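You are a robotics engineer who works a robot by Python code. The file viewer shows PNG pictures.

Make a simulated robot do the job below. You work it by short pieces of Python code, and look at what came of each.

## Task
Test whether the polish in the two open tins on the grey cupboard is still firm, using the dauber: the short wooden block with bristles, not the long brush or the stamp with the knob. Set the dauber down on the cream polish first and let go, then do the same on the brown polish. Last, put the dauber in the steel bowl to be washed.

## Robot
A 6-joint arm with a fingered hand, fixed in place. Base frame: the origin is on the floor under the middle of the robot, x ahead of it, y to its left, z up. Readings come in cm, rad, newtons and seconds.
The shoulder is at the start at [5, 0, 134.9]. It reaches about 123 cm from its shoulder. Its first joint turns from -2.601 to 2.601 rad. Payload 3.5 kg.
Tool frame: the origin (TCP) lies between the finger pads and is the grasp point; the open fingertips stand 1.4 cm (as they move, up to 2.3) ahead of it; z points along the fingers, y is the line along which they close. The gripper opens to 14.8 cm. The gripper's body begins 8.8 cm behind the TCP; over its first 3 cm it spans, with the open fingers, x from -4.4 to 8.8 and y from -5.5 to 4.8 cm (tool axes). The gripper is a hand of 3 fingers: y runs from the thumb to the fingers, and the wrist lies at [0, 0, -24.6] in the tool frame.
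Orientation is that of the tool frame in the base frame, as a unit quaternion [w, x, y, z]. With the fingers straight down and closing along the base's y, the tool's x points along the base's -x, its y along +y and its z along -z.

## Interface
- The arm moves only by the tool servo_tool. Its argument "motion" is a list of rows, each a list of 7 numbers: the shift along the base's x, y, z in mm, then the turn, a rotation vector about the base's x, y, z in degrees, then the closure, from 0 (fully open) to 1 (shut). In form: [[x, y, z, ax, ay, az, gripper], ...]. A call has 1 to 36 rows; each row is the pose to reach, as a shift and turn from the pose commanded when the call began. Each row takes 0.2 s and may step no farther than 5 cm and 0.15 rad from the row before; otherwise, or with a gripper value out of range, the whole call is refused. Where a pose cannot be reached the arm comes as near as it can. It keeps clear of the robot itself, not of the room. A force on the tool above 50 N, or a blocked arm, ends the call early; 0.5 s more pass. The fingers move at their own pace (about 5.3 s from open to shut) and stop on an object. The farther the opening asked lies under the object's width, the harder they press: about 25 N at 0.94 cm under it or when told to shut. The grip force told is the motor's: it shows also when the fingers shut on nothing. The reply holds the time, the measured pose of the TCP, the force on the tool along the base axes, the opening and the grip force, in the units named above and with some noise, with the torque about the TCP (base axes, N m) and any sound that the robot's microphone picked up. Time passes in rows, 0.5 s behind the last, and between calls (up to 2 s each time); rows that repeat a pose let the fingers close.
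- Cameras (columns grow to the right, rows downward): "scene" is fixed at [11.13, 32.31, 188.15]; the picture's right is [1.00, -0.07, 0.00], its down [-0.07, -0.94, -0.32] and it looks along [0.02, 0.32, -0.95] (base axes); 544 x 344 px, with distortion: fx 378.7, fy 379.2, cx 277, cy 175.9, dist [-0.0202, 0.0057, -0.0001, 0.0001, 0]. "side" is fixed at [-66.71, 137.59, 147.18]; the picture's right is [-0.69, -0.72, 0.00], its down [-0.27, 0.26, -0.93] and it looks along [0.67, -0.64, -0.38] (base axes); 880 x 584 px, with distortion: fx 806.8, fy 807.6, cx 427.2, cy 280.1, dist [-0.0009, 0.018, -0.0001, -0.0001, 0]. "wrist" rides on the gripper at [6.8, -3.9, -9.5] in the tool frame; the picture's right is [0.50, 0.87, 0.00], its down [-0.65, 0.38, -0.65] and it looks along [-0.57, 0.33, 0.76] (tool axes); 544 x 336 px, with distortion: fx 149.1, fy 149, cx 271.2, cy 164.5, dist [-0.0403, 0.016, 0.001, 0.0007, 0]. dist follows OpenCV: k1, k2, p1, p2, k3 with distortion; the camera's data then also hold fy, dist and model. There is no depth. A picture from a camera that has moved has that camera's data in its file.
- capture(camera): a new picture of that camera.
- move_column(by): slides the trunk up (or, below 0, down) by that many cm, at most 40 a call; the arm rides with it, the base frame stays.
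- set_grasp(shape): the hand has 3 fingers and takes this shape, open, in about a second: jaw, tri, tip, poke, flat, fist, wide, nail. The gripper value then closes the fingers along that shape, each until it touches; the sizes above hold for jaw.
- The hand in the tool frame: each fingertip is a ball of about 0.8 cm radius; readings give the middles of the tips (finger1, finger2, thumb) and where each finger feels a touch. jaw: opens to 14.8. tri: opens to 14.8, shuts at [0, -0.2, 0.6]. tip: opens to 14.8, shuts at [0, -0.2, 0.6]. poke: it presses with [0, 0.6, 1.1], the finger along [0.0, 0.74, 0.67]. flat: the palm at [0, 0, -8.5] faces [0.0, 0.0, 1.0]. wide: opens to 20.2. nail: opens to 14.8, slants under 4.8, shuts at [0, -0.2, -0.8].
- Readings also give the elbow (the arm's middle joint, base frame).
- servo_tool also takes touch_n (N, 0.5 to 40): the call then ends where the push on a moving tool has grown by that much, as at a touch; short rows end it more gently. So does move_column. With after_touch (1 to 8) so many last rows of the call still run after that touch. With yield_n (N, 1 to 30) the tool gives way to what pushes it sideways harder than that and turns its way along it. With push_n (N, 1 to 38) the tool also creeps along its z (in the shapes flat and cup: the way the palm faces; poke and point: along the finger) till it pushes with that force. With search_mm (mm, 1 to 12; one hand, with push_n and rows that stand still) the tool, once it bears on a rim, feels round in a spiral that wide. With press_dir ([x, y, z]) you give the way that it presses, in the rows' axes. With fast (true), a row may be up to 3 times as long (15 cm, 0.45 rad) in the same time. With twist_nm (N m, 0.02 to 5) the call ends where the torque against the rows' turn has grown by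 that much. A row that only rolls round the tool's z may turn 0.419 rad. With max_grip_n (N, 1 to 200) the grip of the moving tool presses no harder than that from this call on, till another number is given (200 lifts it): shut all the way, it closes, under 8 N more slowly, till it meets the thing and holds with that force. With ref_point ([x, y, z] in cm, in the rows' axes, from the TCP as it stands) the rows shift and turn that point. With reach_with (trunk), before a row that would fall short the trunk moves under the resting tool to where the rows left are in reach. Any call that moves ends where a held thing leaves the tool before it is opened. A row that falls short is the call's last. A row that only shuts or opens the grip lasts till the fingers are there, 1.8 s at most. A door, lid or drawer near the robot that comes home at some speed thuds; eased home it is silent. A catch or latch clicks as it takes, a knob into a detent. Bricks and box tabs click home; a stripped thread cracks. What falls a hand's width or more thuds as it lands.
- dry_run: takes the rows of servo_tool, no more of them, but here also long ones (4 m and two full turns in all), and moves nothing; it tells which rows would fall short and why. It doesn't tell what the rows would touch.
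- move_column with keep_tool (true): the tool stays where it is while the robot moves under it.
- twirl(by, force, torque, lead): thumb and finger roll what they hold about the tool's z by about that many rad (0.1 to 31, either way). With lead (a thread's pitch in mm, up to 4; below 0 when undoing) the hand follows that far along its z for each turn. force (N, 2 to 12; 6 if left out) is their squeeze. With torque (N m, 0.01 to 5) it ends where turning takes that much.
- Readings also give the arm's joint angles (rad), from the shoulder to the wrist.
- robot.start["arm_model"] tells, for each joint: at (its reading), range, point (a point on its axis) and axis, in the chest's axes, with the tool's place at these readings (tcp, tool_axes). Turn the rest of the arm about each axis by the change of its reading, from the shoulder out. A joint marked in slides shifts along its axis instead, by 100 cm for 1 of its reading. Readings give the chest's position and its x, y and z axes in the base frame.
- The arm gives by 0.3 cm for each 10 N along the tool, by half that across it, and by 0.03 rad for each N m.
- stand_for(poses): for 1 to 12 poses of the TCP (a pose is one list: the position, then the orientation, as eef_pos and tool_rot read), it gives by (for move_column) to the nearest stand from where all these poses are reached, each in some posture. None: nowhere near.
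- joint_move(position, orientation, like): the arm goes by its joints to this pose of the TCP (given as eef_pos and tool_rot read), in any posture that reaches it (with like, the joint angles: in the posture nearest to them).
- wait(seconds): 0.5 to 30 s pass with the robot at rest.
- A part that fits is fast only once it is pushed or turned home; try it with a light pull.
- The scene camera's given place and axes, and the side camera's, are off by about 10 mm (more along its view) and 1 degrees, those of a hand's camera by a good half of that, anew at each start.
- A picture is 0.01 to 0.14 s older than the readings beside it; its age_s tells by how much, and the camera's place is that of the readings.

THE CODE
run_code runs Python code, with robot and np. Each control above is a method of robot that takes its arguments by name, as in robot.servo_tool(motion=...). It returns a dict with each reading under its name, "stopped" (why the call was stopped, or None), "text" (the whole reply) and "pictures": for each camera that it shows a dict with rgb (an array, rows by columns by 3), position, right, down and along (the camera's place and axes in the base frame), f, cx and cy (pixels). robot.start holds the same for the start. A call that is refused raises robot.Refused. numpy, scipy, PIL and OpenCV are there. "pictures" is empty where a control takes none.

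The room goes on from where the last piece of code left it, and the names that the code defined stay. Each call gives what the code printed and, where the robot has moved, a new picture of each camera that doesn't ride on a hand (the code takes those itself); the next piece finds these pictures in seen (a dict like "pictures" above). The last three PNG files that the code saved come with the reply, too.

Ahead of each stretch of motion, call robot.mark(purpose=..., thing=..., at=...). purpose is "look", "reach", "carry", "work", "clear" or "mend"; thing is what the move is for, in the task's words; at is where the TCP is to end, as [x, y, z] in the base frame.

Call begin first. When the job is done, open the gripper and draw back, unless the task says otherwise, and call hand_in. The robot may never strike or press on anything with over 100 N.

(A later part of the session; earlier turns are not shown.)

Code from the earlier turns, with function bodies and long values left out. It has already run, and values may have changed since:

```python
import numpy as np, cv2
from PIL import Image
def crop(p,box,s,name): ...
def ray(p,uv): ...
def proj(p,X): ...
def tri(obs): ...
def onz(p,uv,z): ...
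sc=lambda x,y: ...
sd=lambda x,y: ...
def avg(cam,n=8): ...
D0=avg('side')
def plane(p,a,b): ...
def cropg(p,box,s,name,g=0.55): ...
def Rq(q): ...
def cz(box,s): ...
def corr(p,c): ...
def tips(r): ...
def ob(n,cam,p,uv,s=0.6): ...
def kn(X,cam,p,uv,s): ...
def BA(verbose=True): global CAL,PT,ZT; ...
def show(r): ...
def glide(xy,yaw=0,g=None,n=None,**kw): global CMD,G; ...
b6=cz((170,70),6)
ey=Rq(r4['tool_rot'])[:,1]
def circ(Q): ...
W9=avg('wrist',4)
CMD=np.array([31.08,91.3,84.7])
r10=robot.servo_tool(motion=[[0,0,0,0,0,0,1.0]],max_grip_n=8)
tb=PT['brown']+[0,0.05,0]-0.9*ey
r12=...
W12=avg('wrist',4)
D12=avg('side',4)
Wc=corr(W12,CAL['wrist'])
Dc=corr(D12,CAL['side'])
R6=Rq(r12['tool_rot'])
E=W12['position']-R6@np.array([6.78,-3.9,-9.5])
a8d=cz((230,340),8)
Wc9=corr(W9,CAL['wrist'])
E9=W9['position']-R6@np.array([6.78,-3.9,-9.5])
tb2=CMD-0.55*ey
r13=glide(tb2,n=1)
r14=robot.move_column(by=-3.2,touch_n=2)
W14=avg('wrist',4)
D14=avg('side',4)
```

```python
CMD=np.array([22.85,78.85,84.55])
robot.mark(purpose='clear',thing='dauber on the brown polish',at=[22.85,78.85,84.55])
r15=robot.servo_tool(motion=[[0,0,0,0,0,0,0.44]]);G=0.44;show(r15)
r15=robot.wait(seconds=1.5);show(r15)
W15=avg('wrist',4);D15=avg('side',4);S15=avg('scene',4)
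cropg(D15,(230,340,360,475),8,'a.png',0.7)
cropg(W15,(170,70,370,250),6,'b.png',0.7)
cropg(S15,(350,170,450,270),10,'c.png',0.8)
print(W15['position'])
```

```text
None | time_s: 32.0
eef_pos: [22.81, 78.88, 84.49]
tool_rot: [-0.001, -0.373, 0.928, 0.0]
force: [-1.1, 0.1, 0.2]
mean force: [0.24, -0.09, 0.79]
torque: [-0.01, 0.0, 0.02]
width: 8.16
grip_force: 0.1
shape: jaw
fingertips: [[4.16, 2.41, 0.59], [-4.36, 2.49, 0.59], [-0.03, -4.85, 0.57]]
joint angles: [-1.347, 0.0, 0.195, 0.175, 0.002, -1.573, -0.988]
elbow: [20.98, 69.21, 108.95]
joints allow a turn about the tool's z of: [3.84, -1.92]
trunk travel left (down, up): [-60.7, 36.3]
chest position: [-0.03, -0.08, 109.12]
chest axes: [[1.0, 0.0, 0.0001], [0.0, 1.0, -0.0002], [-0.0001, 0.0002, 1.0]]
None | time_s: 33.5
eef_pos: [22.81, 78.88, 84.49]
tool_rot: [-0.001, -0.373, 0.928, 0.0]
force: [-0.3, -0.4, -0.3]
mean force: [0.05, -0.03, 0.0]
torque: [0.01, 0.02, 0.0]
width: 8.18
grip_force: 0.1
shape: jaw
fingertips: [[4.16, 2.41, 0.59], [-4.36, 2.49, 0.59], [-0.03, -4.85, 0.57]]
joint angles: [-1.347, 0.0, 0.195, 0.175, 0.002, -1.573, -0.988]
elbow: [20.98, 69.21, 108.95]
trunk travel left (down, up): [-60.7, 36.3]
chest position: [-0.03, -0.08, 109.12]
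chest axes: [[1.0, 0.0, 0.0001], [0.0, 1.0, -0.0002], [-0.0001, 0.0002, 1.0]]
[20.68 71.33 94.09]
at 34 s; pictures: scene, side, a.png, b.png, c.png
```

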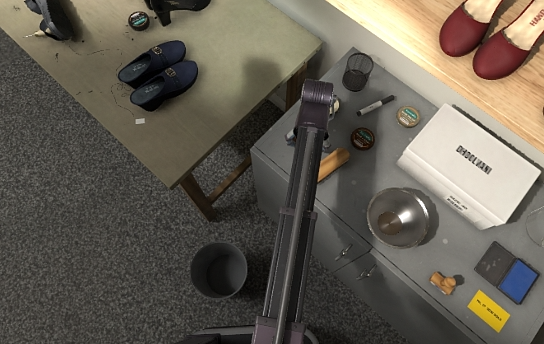

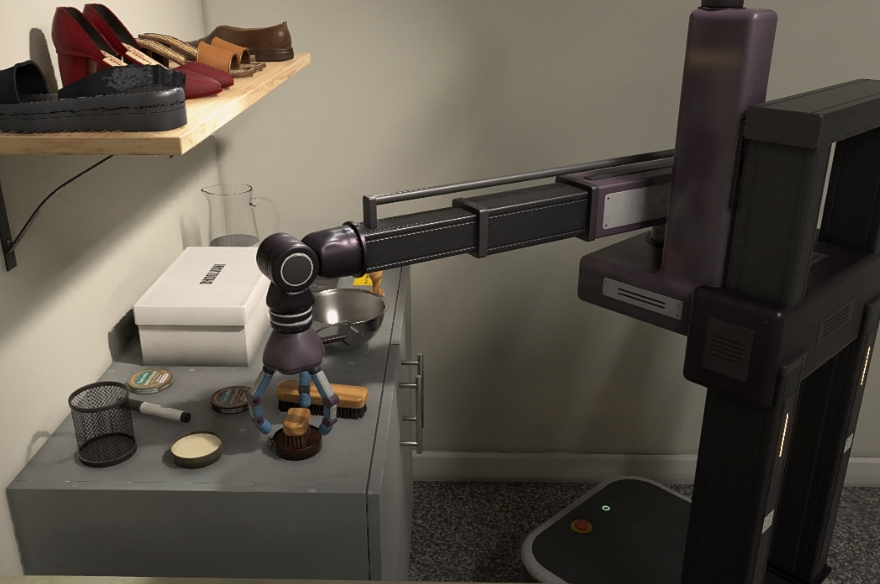

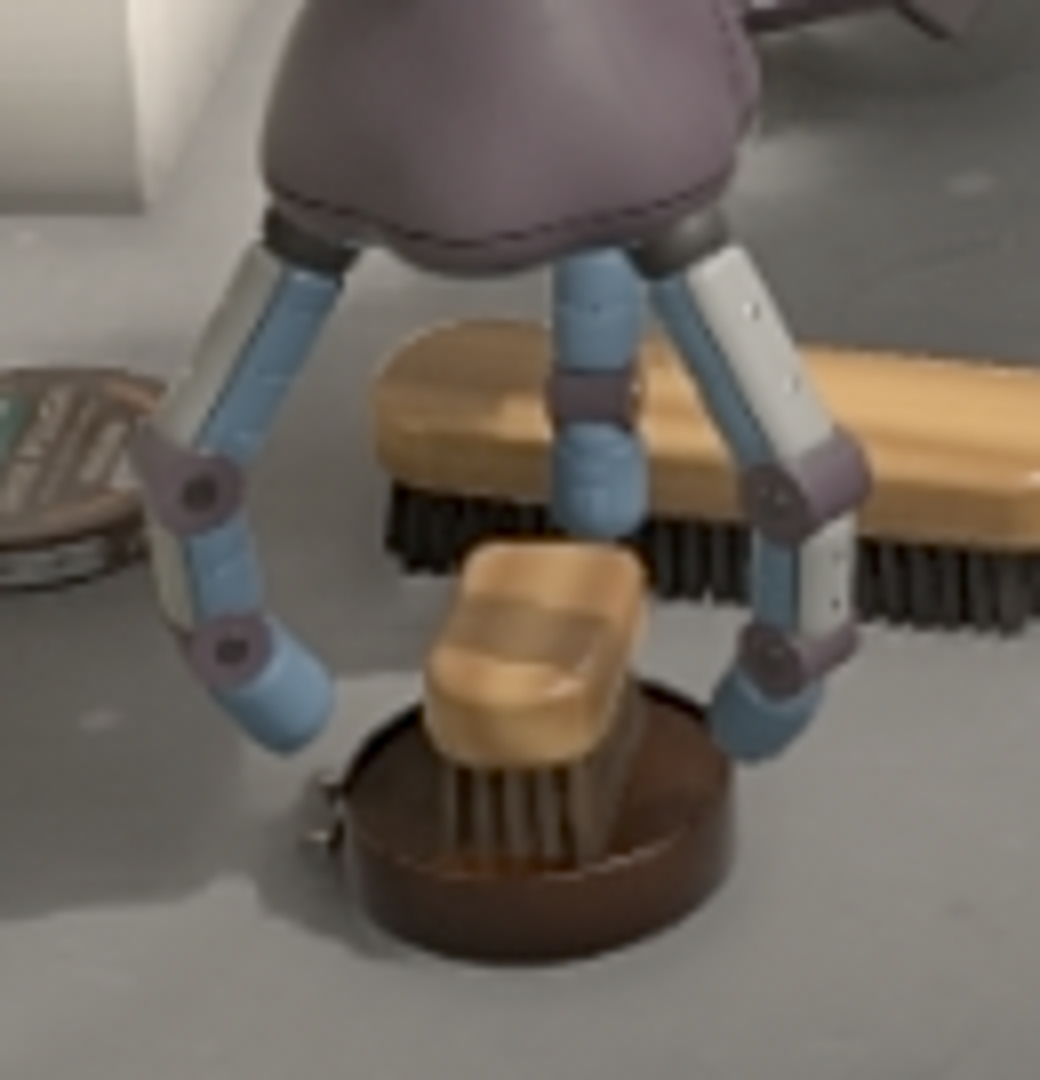

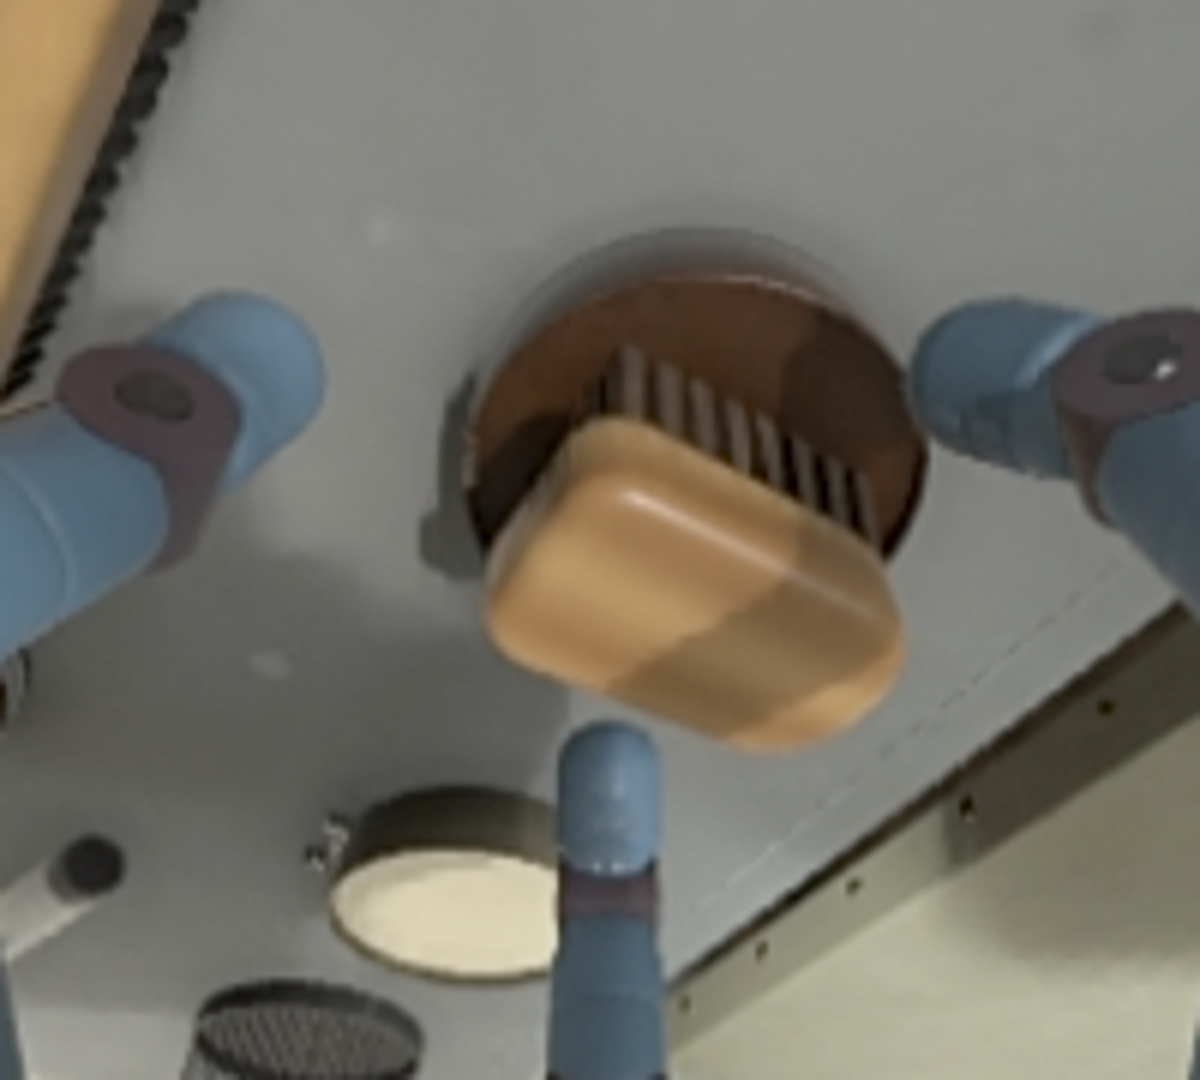

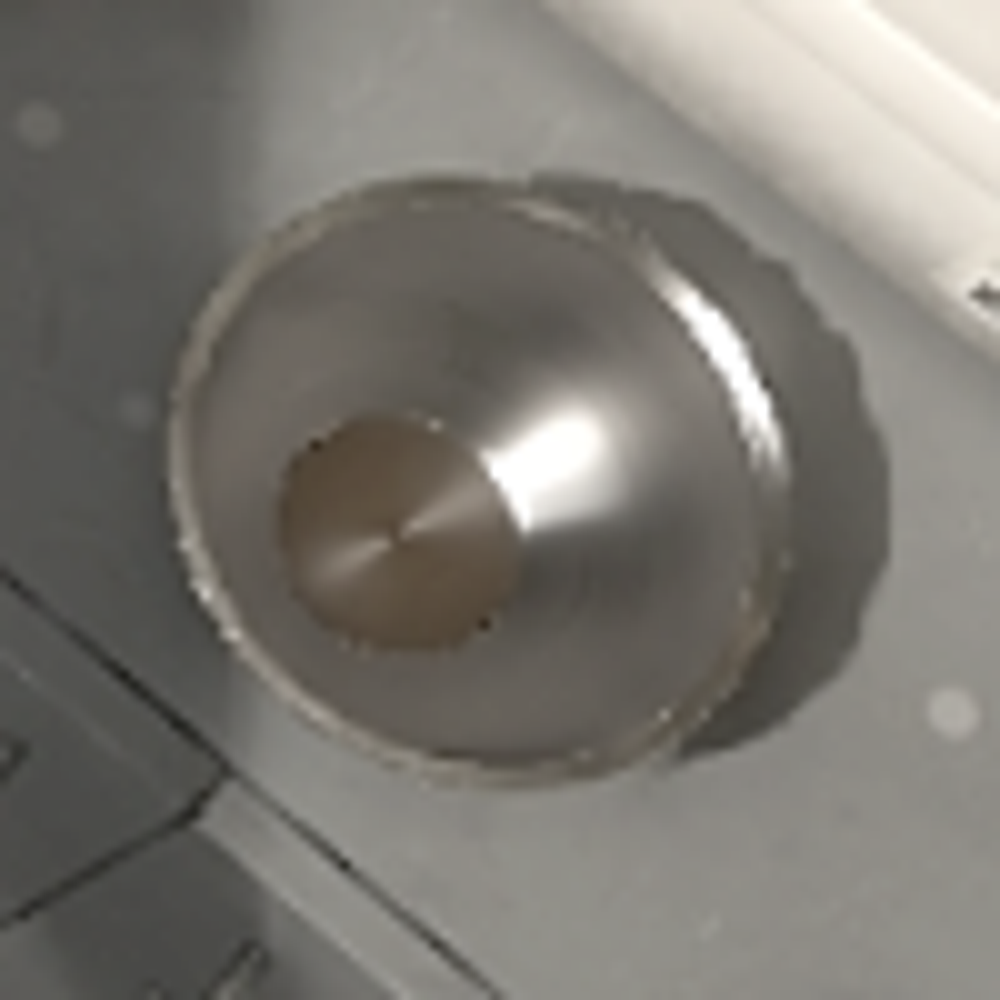

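```python
Sc=corr(S15,CAL['scene']);s10=cz((350,170),10)
c,r=circ([onz(Sc,s10(*uv),PT['bowlrim'][2]) for uv in[(167,450),(240,260),(440,176),(620,225),(755,375),(793,530),(715,715),(520,793),(340,748),(215,615)]]);print('rim',c,r,PT['bowlrim'])
cb,rb=circ([onz(Sc,s10(*uv),80.0) for uv in[(276,525),(390,414),(482,455),(526,545),(485,628),(410,653),(315,615)]]);print('bottom',cb,rb)
BC=(c+cb)/2
tg=CMD+0.6*ey
robot.mark(purpose='reach',thing='dauber',at=[float(v) for v in tg])
d=6*ey
r16=robot.servo_tool(motion=[[float(d[0]),float(d[1]),0,0,0,0,0.48],[float(d[0]),float(d[1]),0,0,0,0,1.0]],max_grip_n=8);G=1.0;CMD[:2]=tg[:2];show(r16)
tw=BC-0.3*ey[:2]
dr=robot.dry_run(motion=[[float((tw[0]-CMD[0])*10),float((tw[1]-CMD[1])*10),0,0,0,0,1]])['text'];print(dr)
if 3.1<r16['width']<4.3 and r16['grip_force']>5 and dr.startswith('every') and np.linalg.norm(BC-[45.15,52.65])<1:
    robot.mark(purpose='carry',thing='dauber into the steel bowl',at=[float(tw[0]),float(tw[1]),83.2])
    r17=robot.move_column(by=8.2);CMD[2]+=8.2;show(r17)
    if not r17['stopped'] and r17['width']>3:
        r18=glide(tw,n=13);show(r18)
W18=avg('wrist',4);D18=avg('side',4)
cropg(D18,(275,220,410,360),8,'a.png',0.7)
cropg(W18,(170,50,370,230),6,'b.png',0.7)
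print(W18['position'])
```

```text
rim [45.04290067 52.73932755] 8.538742437487226 [45.15917893 52.65379548 87.45529612]
bottom [45.0135178  52.77670629] 3.5719347755090305
None | time_s: 36.3
eef_pos: [22.4, 79.31, 84.5]
tool_rot: [-0.001, -0.373, 0.928, 0.0]
force: [-0.1, 0.4, 0.8]
torque: [0.02, -0.01, 0.02]
width: 3.62
grip_force: 8.3
shape: jaw
fingertips: [[2.13, 1.08, 0.49], [-2.29, 1.15, 0.48], [-0.02, -2.04, 0.44]]
touch: [[1.7, 1.1, 0.5], [-1.64, 1.1, 0.53], [0.03, -1.49, 0.48]]
joint angles: [-1.354, 0.0, 0.197, 0.176, 0.002, -1.573, -0.983]
elbow: [20.34, 69.66, 108.82]
joints allow a turn about the tool's z of: [3.84, -1.92]
trunk travel left (down, up): [-60.7, 36.3]
chest position: [-0.03, -0.08, 109.12]
chest axes: [[1.0, 0.0, 0.0001], [0.0, 1.0, -0.0002], [-0.0001, 0.0002, 1.0]]
every row is in reach
fingertips at the last pose, as now bent (base frame): [[42.9, 51.8, 84.1], [46.1, 55.0, 84.1], [46.7, 51.1, 84.2]]
None | time_s: 37.8
eef_pos: [22.42, 79.42, 92.63]
tool_rot: [-0.001, -0.373, 0.928, 0.0]
force: [0.1, -0.3, 0.0]
torque: [-0.02, 0.01, 0.01]
width: 3.59
grip_force: 8.0
shape: jaw
fingertips: [[2.28, 1.25, 0.44], [-2.27, 1.28, 0.5], [0.02, -2.09, 0.57]]
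touch: [[1.67, 1.14, 0.46], [-1.68, 1.18, 0.48], [-0.03, -1.44, 0.48]]
joint angles: [-1.354, 0.0, 0.197, 0.176, 0.002, -1.573, -0.983]
elbow: [20.22, 69.53, 117.48]
trunk travel left (down, up): [-68.9, 28.1]
chest position: [0.06, 0.09, 117.32]
chest axes: [[1.0, 0.0, 0.0001], [0.0, 1.0, -0.0003], [-0.0001, 0.0003, 1.0]]
None | time_s: 40.9
eef_pos: [45.29, 52.68, 92.76]
tool_rot: [-0.001, -0.374, 0.927, -0.001]
force: [-0.1, -0.1, 0.1]
torque: [0.02, 0.02, -0.02]
width: 3.64
grip_force: 8.1
shape: jaw
fingertips: [[2.35, 1.13, 0.49], [-2.27, 1.28, 0.5], [-0.02, -2.09, 0.4]]
touch: [[1.75, 1.1, 0.46], [-1.71, 1.25, 0.55], [0.0, -1.42, 0.38]]
joint angles: [-0.916, 0.0, 0.12, 0.101, 0.002, -1.573, -1.421]
elbow: [39.25, 44.48, 117.48]
joints allow a turn about the tool's z of: [4.363, -1.571]
trunk travel left (down, up): [-68.9, 28.1]
chest position: [0.08, 0.04, 117.38]
chest axes: [[1.0, 0.0, 0.0], [0.0, 1.0, -0.0002], [0.0, 0.0002, 1.0]]
[ 43.14  45.09 102.26]
at 41 s; pictures: scene, side, a.png, b.png
```

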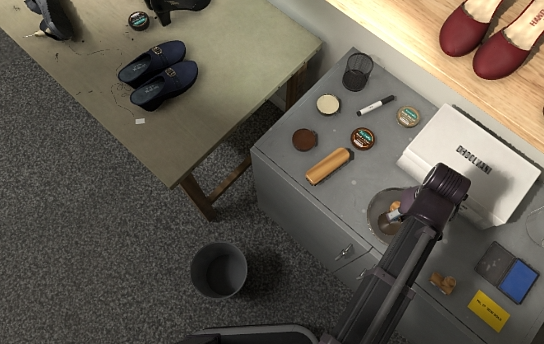

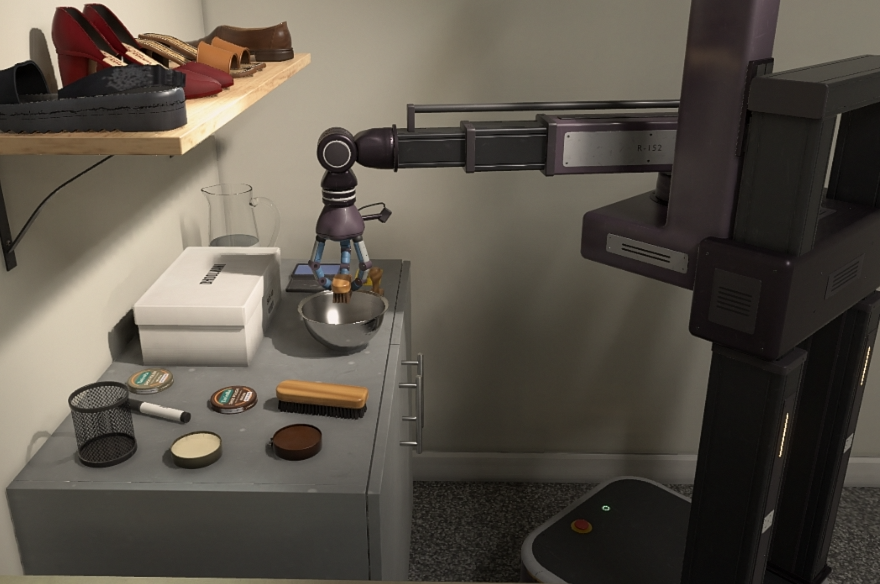

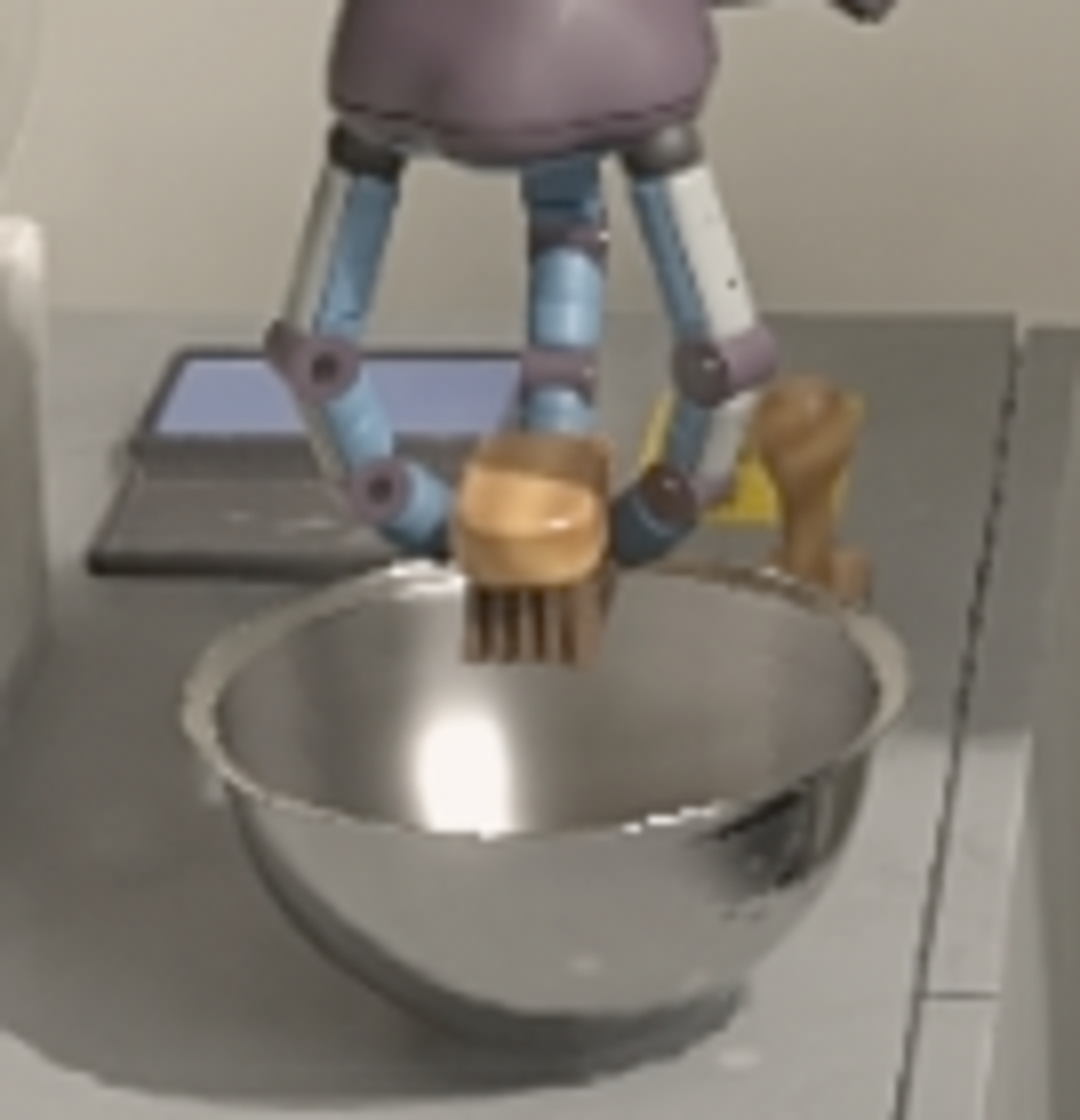

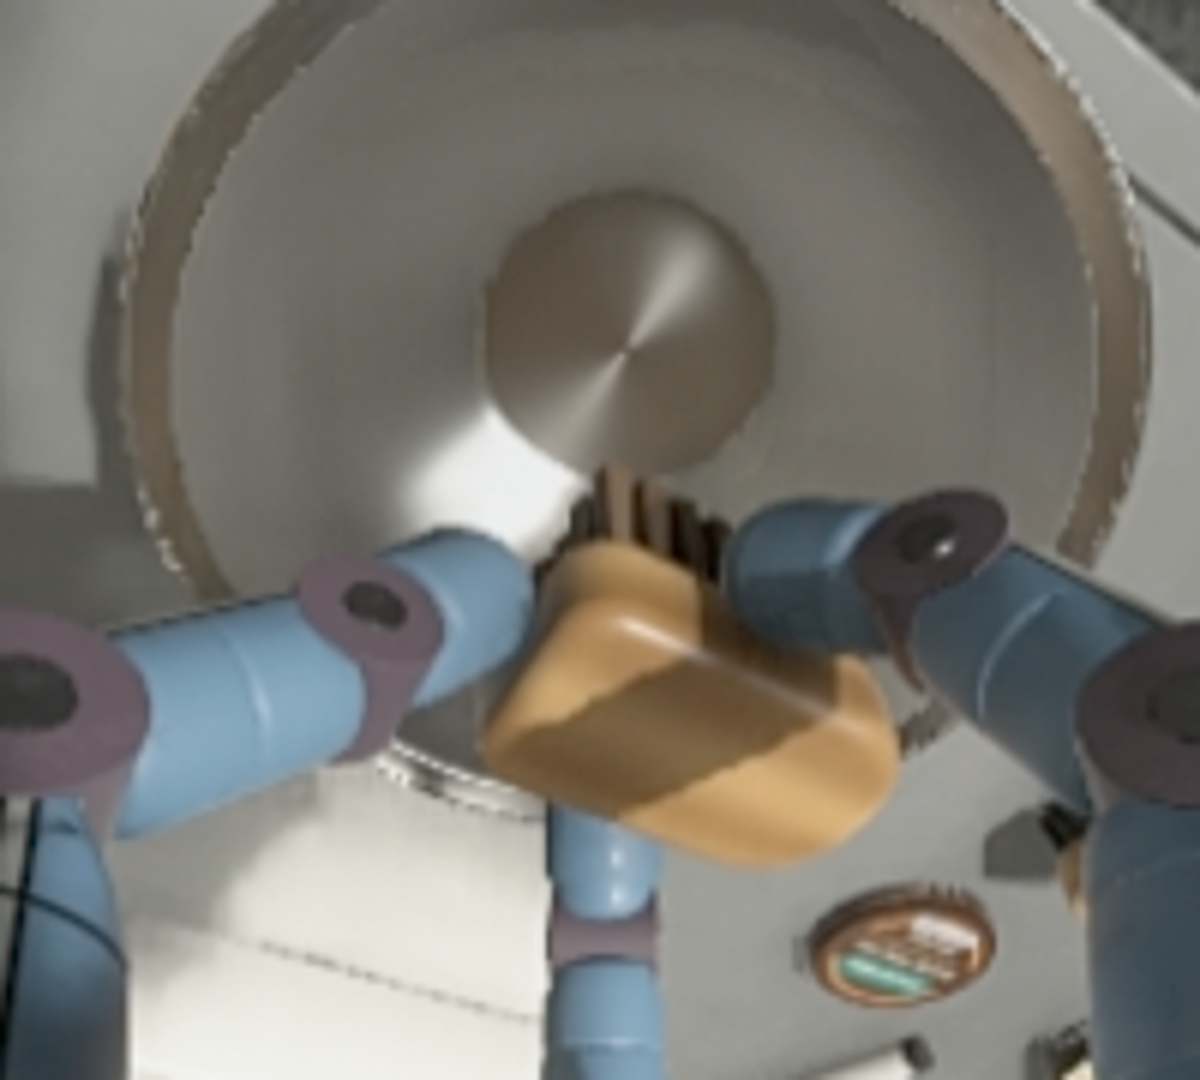

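```python
Wc=corr(W18,CAL['wrist']);R6=Rq(r18['tool_rot']);E=W18['position']-R6@np.array([6.78,-3.9,-9.5]);print(E)
b6b=cz((170,50),6)
print('bottom centre',((onz(Wc,b6b(627,352),80)-E)@R6).round(2))
c,r=circ([onz(Wc,b6b(*uv),87.3) for uv in[(172,360),(205,205),(290,80),(230,595),(1098,360),(1050,170),(960,55),(1065,550),(480,780)]]);print(c,r,((np.r_[c,87.3]-E)@R6).round(2))
print('foot w',((onz(Wc,b6b(610,460),E[2]-3.15)-E)@R6).round(2))
```

```text
[45.30484887 52.57829724 92.73806565]
bottom centre [-0.14  0.39 12.74]
[45.12026655 53.05638317] 7.988119224857617 [-0.21  0.48  5.44]
foot w [ 1.34 -0.88  3.15]
at 41 s; pictures: none, as the robot has not moved
```

```python
r19=robot.move_column(by=-8.0);show(r19)
if not r19['stopped'] and abs(r19['force'][2])<2:
    r20=robot.move_column(by=-1.9,touch_n=2);show(r20)
W20=avg('wrist',4);D20=avg('side',4)
cropg(D20,(275,220,410,360),8,'a.png',0.7)
cropg(W20,(0,0,544,336),3,'b.png',0.7)
print(W20['position'])
```

```text
None | time_s: 42.5
eef_pos: [45.21, 52.52, 84.62]
tool_rot: [0.0, -0.373, 0.928, 0.0]
force: [1.1, 0.6, 0.4]
torque: [-0.04, 0.01, 0.01]
width: 3.64
grip_force: 7.5
shape: jaw
fingertips: [[2.22, 1.2, 0.53], [-2.27, 1.28, 0.5], [-0.02, -2.09, 0.4]]
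touch: [[1.72, 1.16, 0.46], [-1.73, 1.18, 0.47], [-0.02, -1.37, 0.45]]
joint angles: [-0.916, 0.0, 0.12, 0.101, 0.0, -1.573, -1.419]
elbow: [39.15, 44.65, 109.4]
trunk travel left (down, up): [-60.9, 36.1]
chest position: [0.09, -0.07, 109.29]
chest axes: [[1.0, 0.0, 0.0], [0.0, 1.0, -0.0002], [0.0, 0.0002, 1.0]]
the force on the tool changed by as much as was asked; the commanded pose is now the measured one | time_s: 44.3
eef_pos: [45.32, 52.72, 83.15]
tool_rot: [-0.001, -0.373, 0.928, 0.001]
force: [0.4, -0.3, -0.7]
torque: [0.04, 0.02, 0.02]
width: 3.63
grip_force: 8.4
shape: jaw
fingertips: [[2.3, 1.16, 0.54], [-2.27, 1.28, 0.5], [-0.02, -2.09, 0.4]]
touch: [[1.72, 1.22, 0.56], [-1.71, 1.27, 0.49], [0.05, -1.42, 0.42]]
joint angles: [-0.916, 0.0, 0.12, 0.103, 0.002, -1.573, -1.419]
elbow: [39.1, 44.59, 107.99]
trunk travel left (down, up): [-59.4, 37.6]
chest position: [0.02, 0.1, 107.87]
chest axes: [[1.0, 0.0, 0.0001], [0.0, 1.0, -0.0001], [-0.0001, 0.0001, 1.0]]
stopped: the force on the tool changed by as much as was asked; the commanded pose is now the measured one
[43.16 45.28 92.85]
at 44 s; pictures: scene, side, a.png, b.png
```

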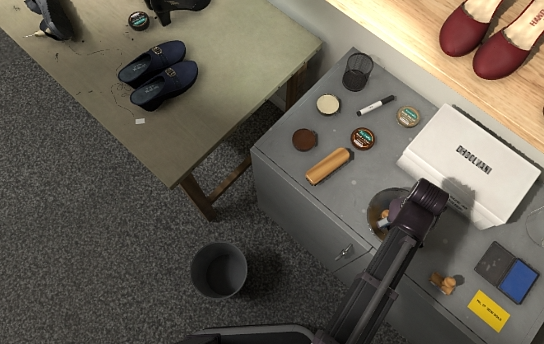

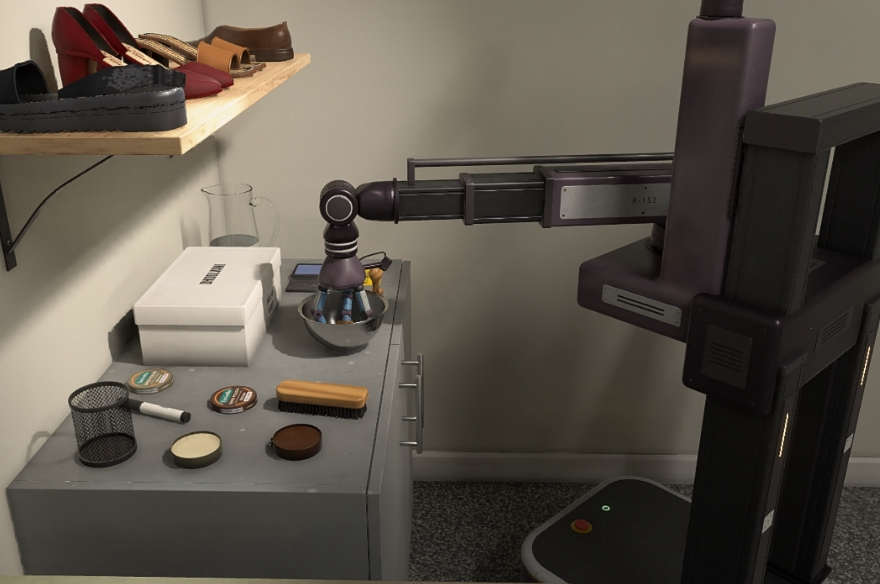

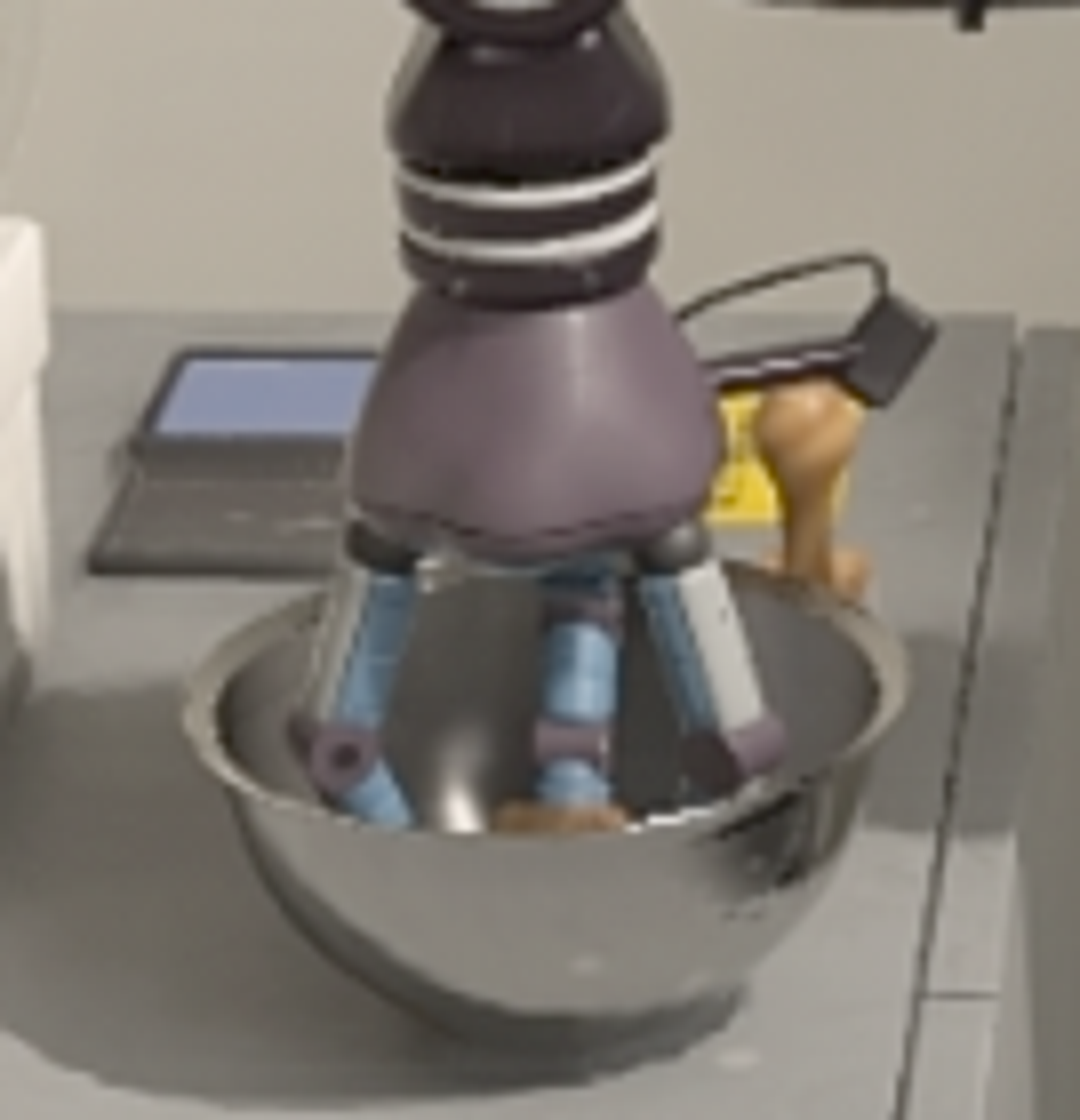

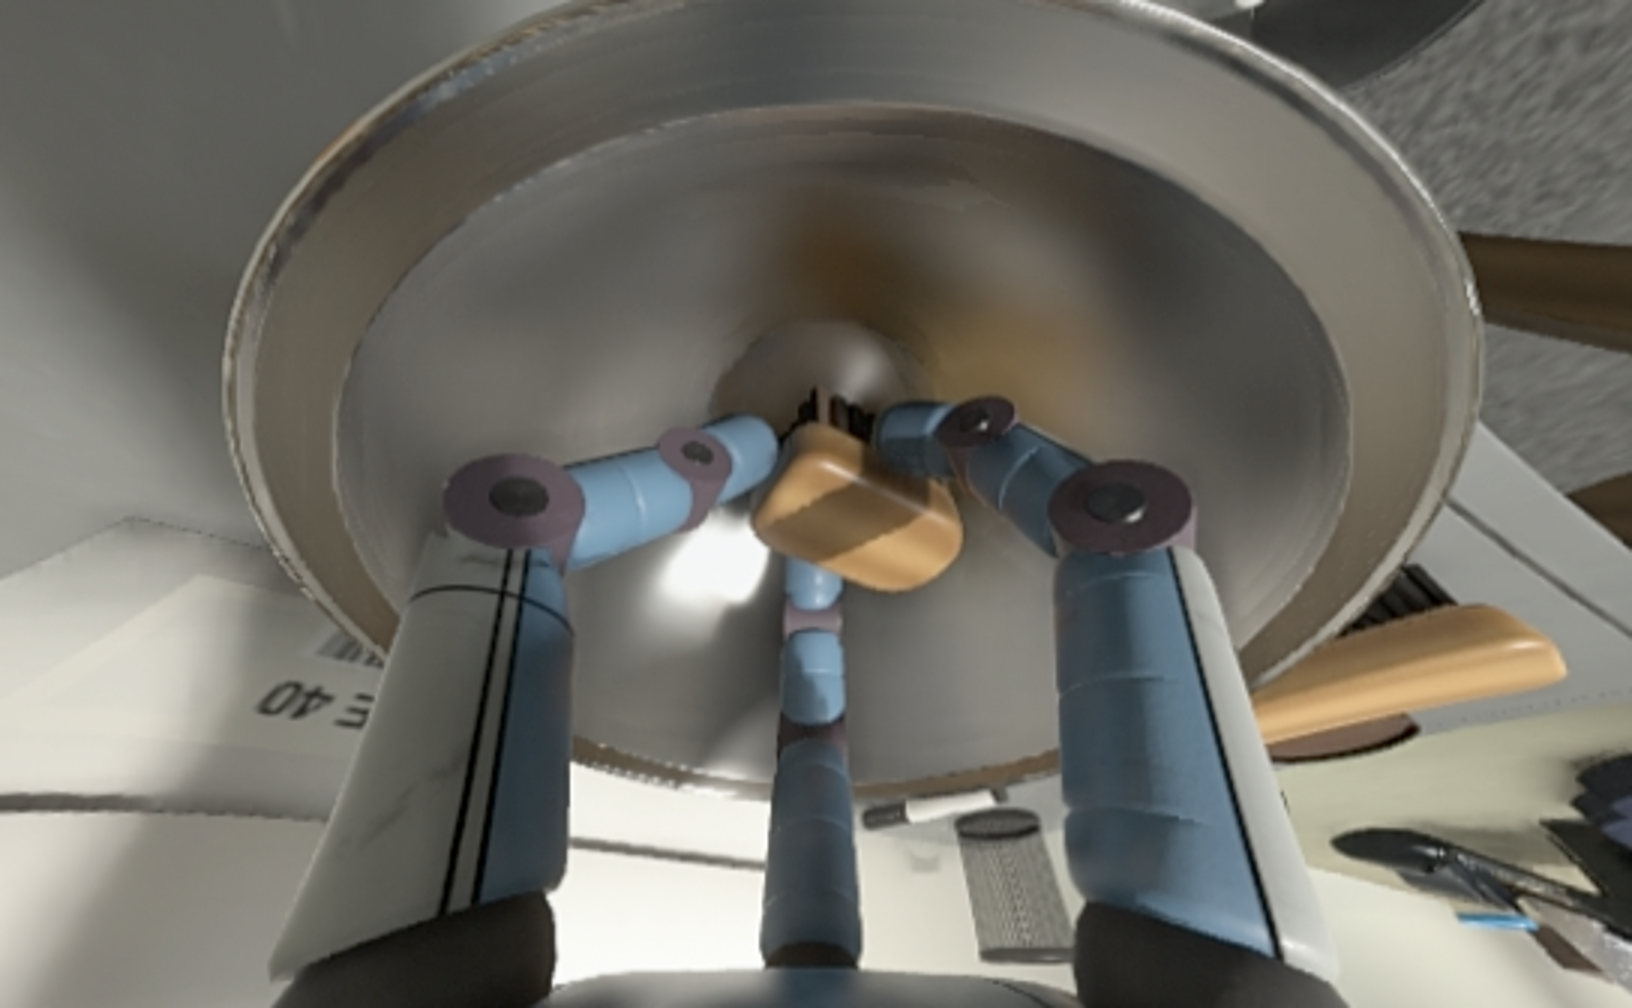

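```python
CMD=np.array([45.3,52.7,83.2])
robot.mark(purpose='clear',thing='dauber in the steel bowl',at=[35.5,40.0,98.2])
r21=robot.servo_tool(motion=[[0,0,0,0,0,0,0.635]]);G=0.635;show(r21)
if r21['width']>4.8 and not r21.get('touch'):
    r22=robot.move_column(by=15);CMD[2]+=15;show(r22)
    W22=avg('wrist',3);cropg(W22,(0,0,544,336),2,'b.png',0.7)
    dr=robot.dry_run(motion=[[-98,-127,0,0,0,0,0]])['text'];print(dr)
    if dr.startswith('every') and not r22['stopped']:
        r23=glide([35.5,40.0],g=0.0,n=14);show(r23)
S23=avg('scene',4);D23=avg('side',4)
cropg(S23,(230,30,544,344),4,'a.png',0.8)
Image.fromarray(np.clip(np.abs(D23['rgb'].astype(int)-D0['rgb'])*3,0,255).astype(np.uint8)).crop((0,0,440,520)).resize((880,1040)).save('c.png')
```

```text
None | time_s: 45.5
eef_pos: [45.32, 52.72, 83.16]
tool_rot: [0.0, -0.373, 0.928, 0.0]
force: [0.1, -0.1, -0.4]
mean force: [-0.16, 0.12, -0.16]
torque: [-0.01, 0.0, -0.02]
width: 5.42
grip_force: 0.0
shape: jaw
fingertips: [[3.06, 1.69, 0.58], [-2.94, 1.64, 0.66], [0.02, -3.39, 0.5]]
joint angles: [-0.916, 0.0, 0.12, 0.103, 0.0, -1.573, -1.419]
elbow: [39.29, 44.67, 108.0]
joints allow a turn about the tool's z of: [4.363, -1.571]
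trunk travel left (down, up): [-59.4, 37.6]
chest position: [0.03, 0.11, 107.88]
chest axes: [[1.0, 0.0, 0.0], [0.0, 1.0, -0.0001], [0.0, 0.0001, 1.0]]
None | time_s: 47.7
eef_pos: [45.26, 52.68, 98.31]
tool_rot: [0.0, -0.373, 0.928, 0.0]
force: [0.4, -0.4, 0.4]
torque: [-0.02, 0.03, 0.02]
width: 5.47
grip_force: 0.1
shape: jaw
fingertips: [[3.06, 1.69, 0.58], [-2.94, 1.64, 0.66], [0.04, -3.5, 0.53]]
joint angles: [-0.918, 0.0, 0.12, 0.101, 0.0, -1.573, -1.419]
elbow: [39.1, 44.56, 123.01]
trunk travel left (down, up): [-74.4, 22.6]
chest position: [0.05, 0.06, 122.88]
chest axes: [[1.0, 0.0, 0.0], [0.0, 1.0, -0.0001], [0.0, 0.0001, 1.0]]
every row is in reach
fingertips at the last pose, as now bent (base frame): [[32.1, 39.1, 97.7], [36.5, 43.2, 97.7], [37.9, 37.4, 97.7]]
None | time_s: 51.1
eef_pos: [35.59, 39.88, 98.25]
tool_rot: [0.0, -0.373, 0.928, 0.0]
force: [0.7, 0.9, 0.3]
torque: [0.0, 0.01, 0.0]
width: 14.72
grip_force: 0.1
shape: jaw
fingertips: [[7.13, 4.09, 0.58], [-7.02, 4.05, 0.62], [0.03, -8.08, 0.57]]
joint angles: [-0.916, 0.0, 0.04, 0.023, 0.0, -1.573, -1.419]
elbow: [29.53, 32.09, 122.86]
joints allow a turn about the tool's z of: [4.363, -1.571]
trunk travel left (down, up): [-74.4, 22.6]
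chest position: [-0.05, 0.02, 122.78]
chest axes: [[1.0, 0.0, 0.0], [0.0, 1.0, -0.0001], [0.0, 0.0001, 1.0]]
at 51 s; pictures: scene, side, b.png, a.png, c.png
```

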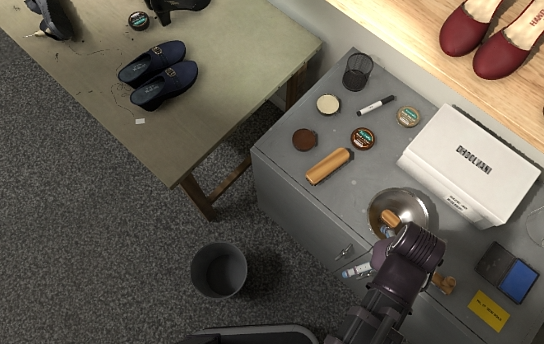

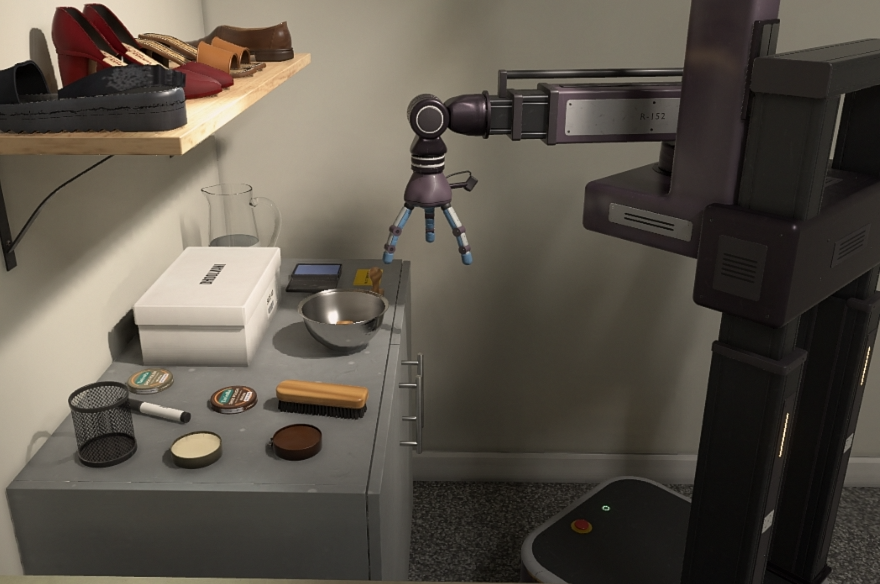

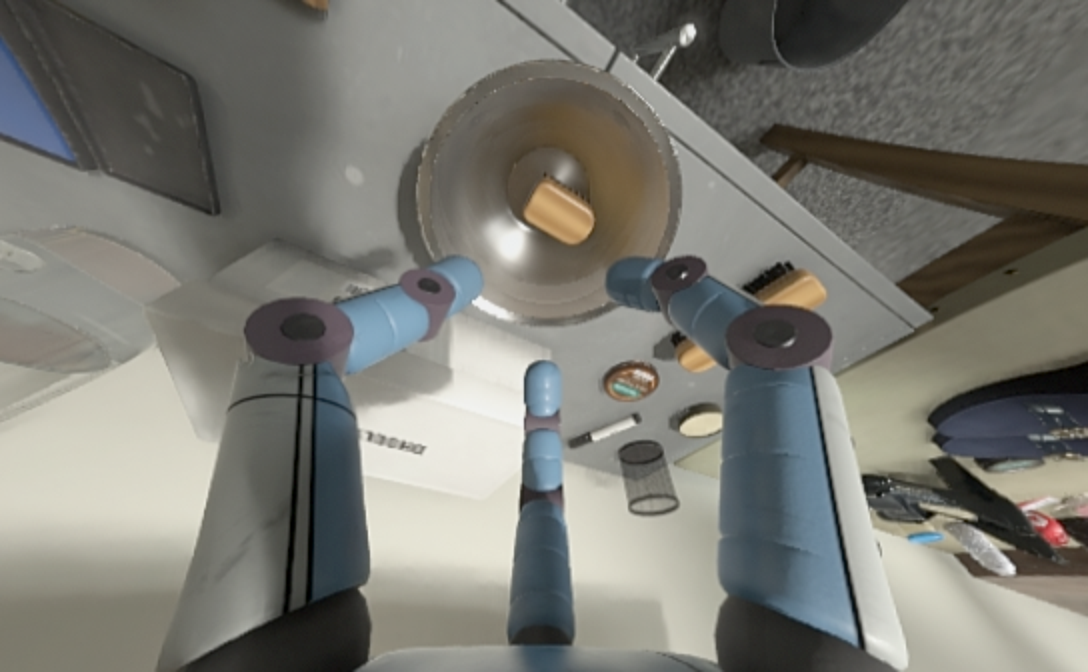

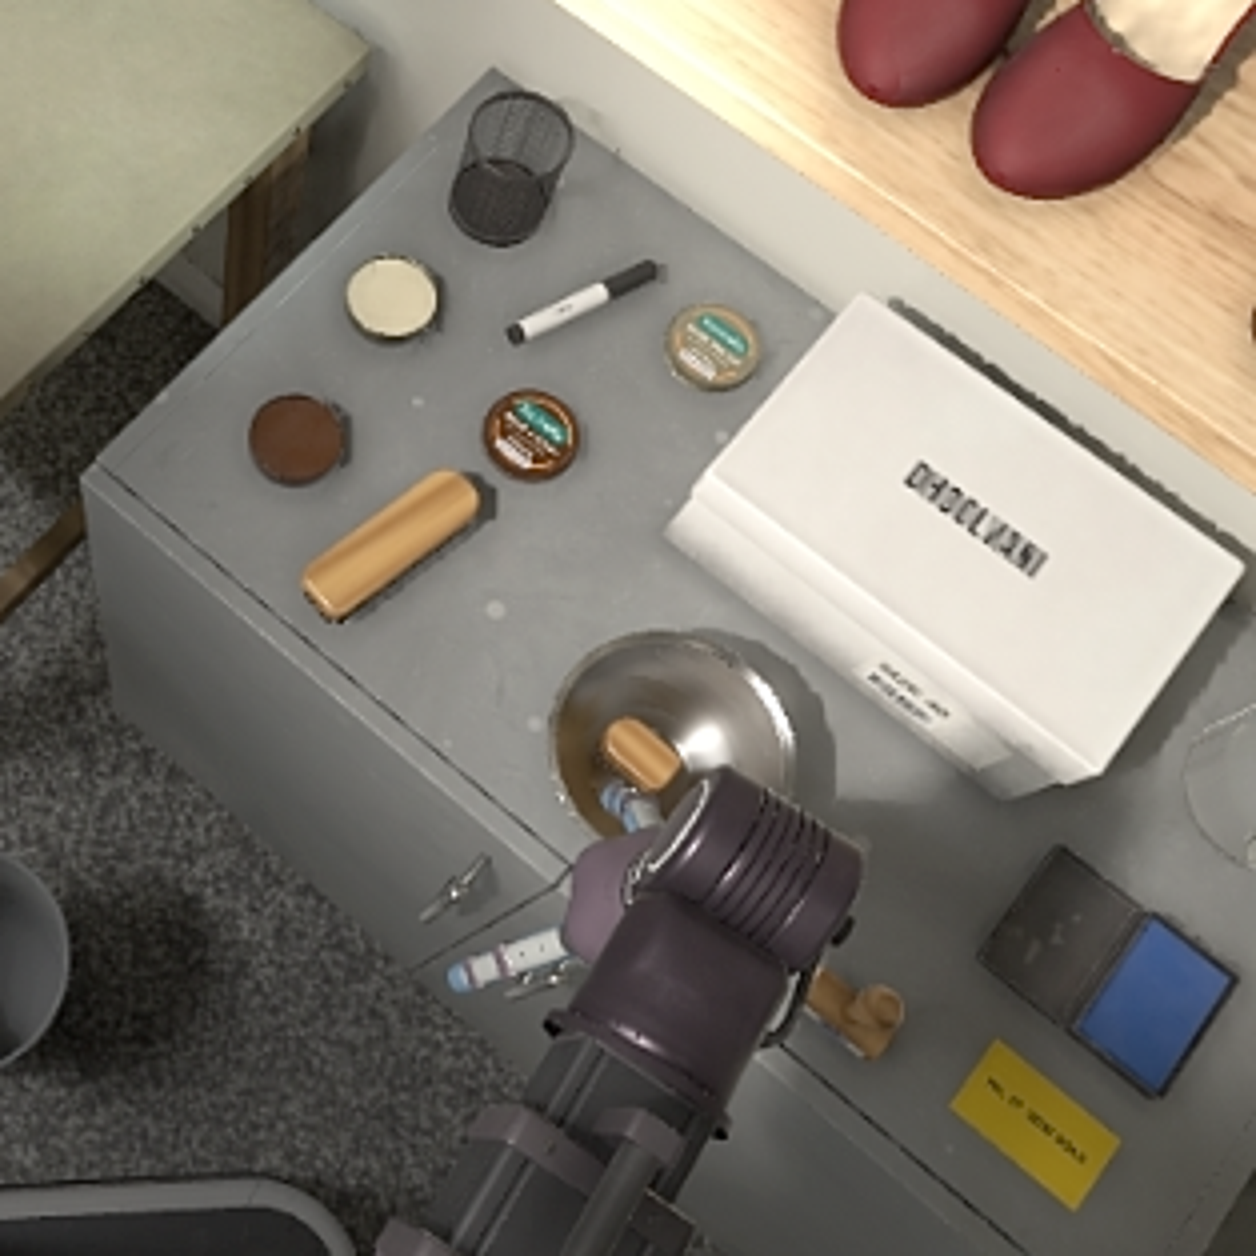

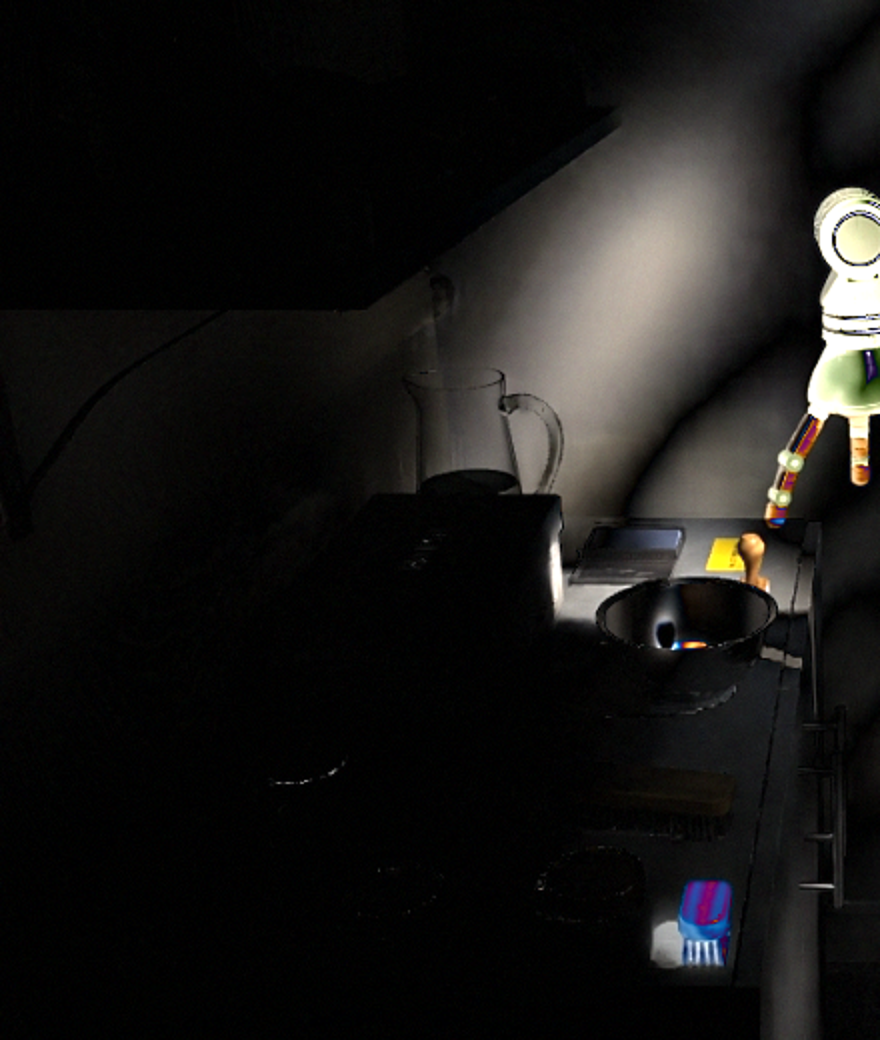

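Request:
hand_in()

```text
Handed in.
```

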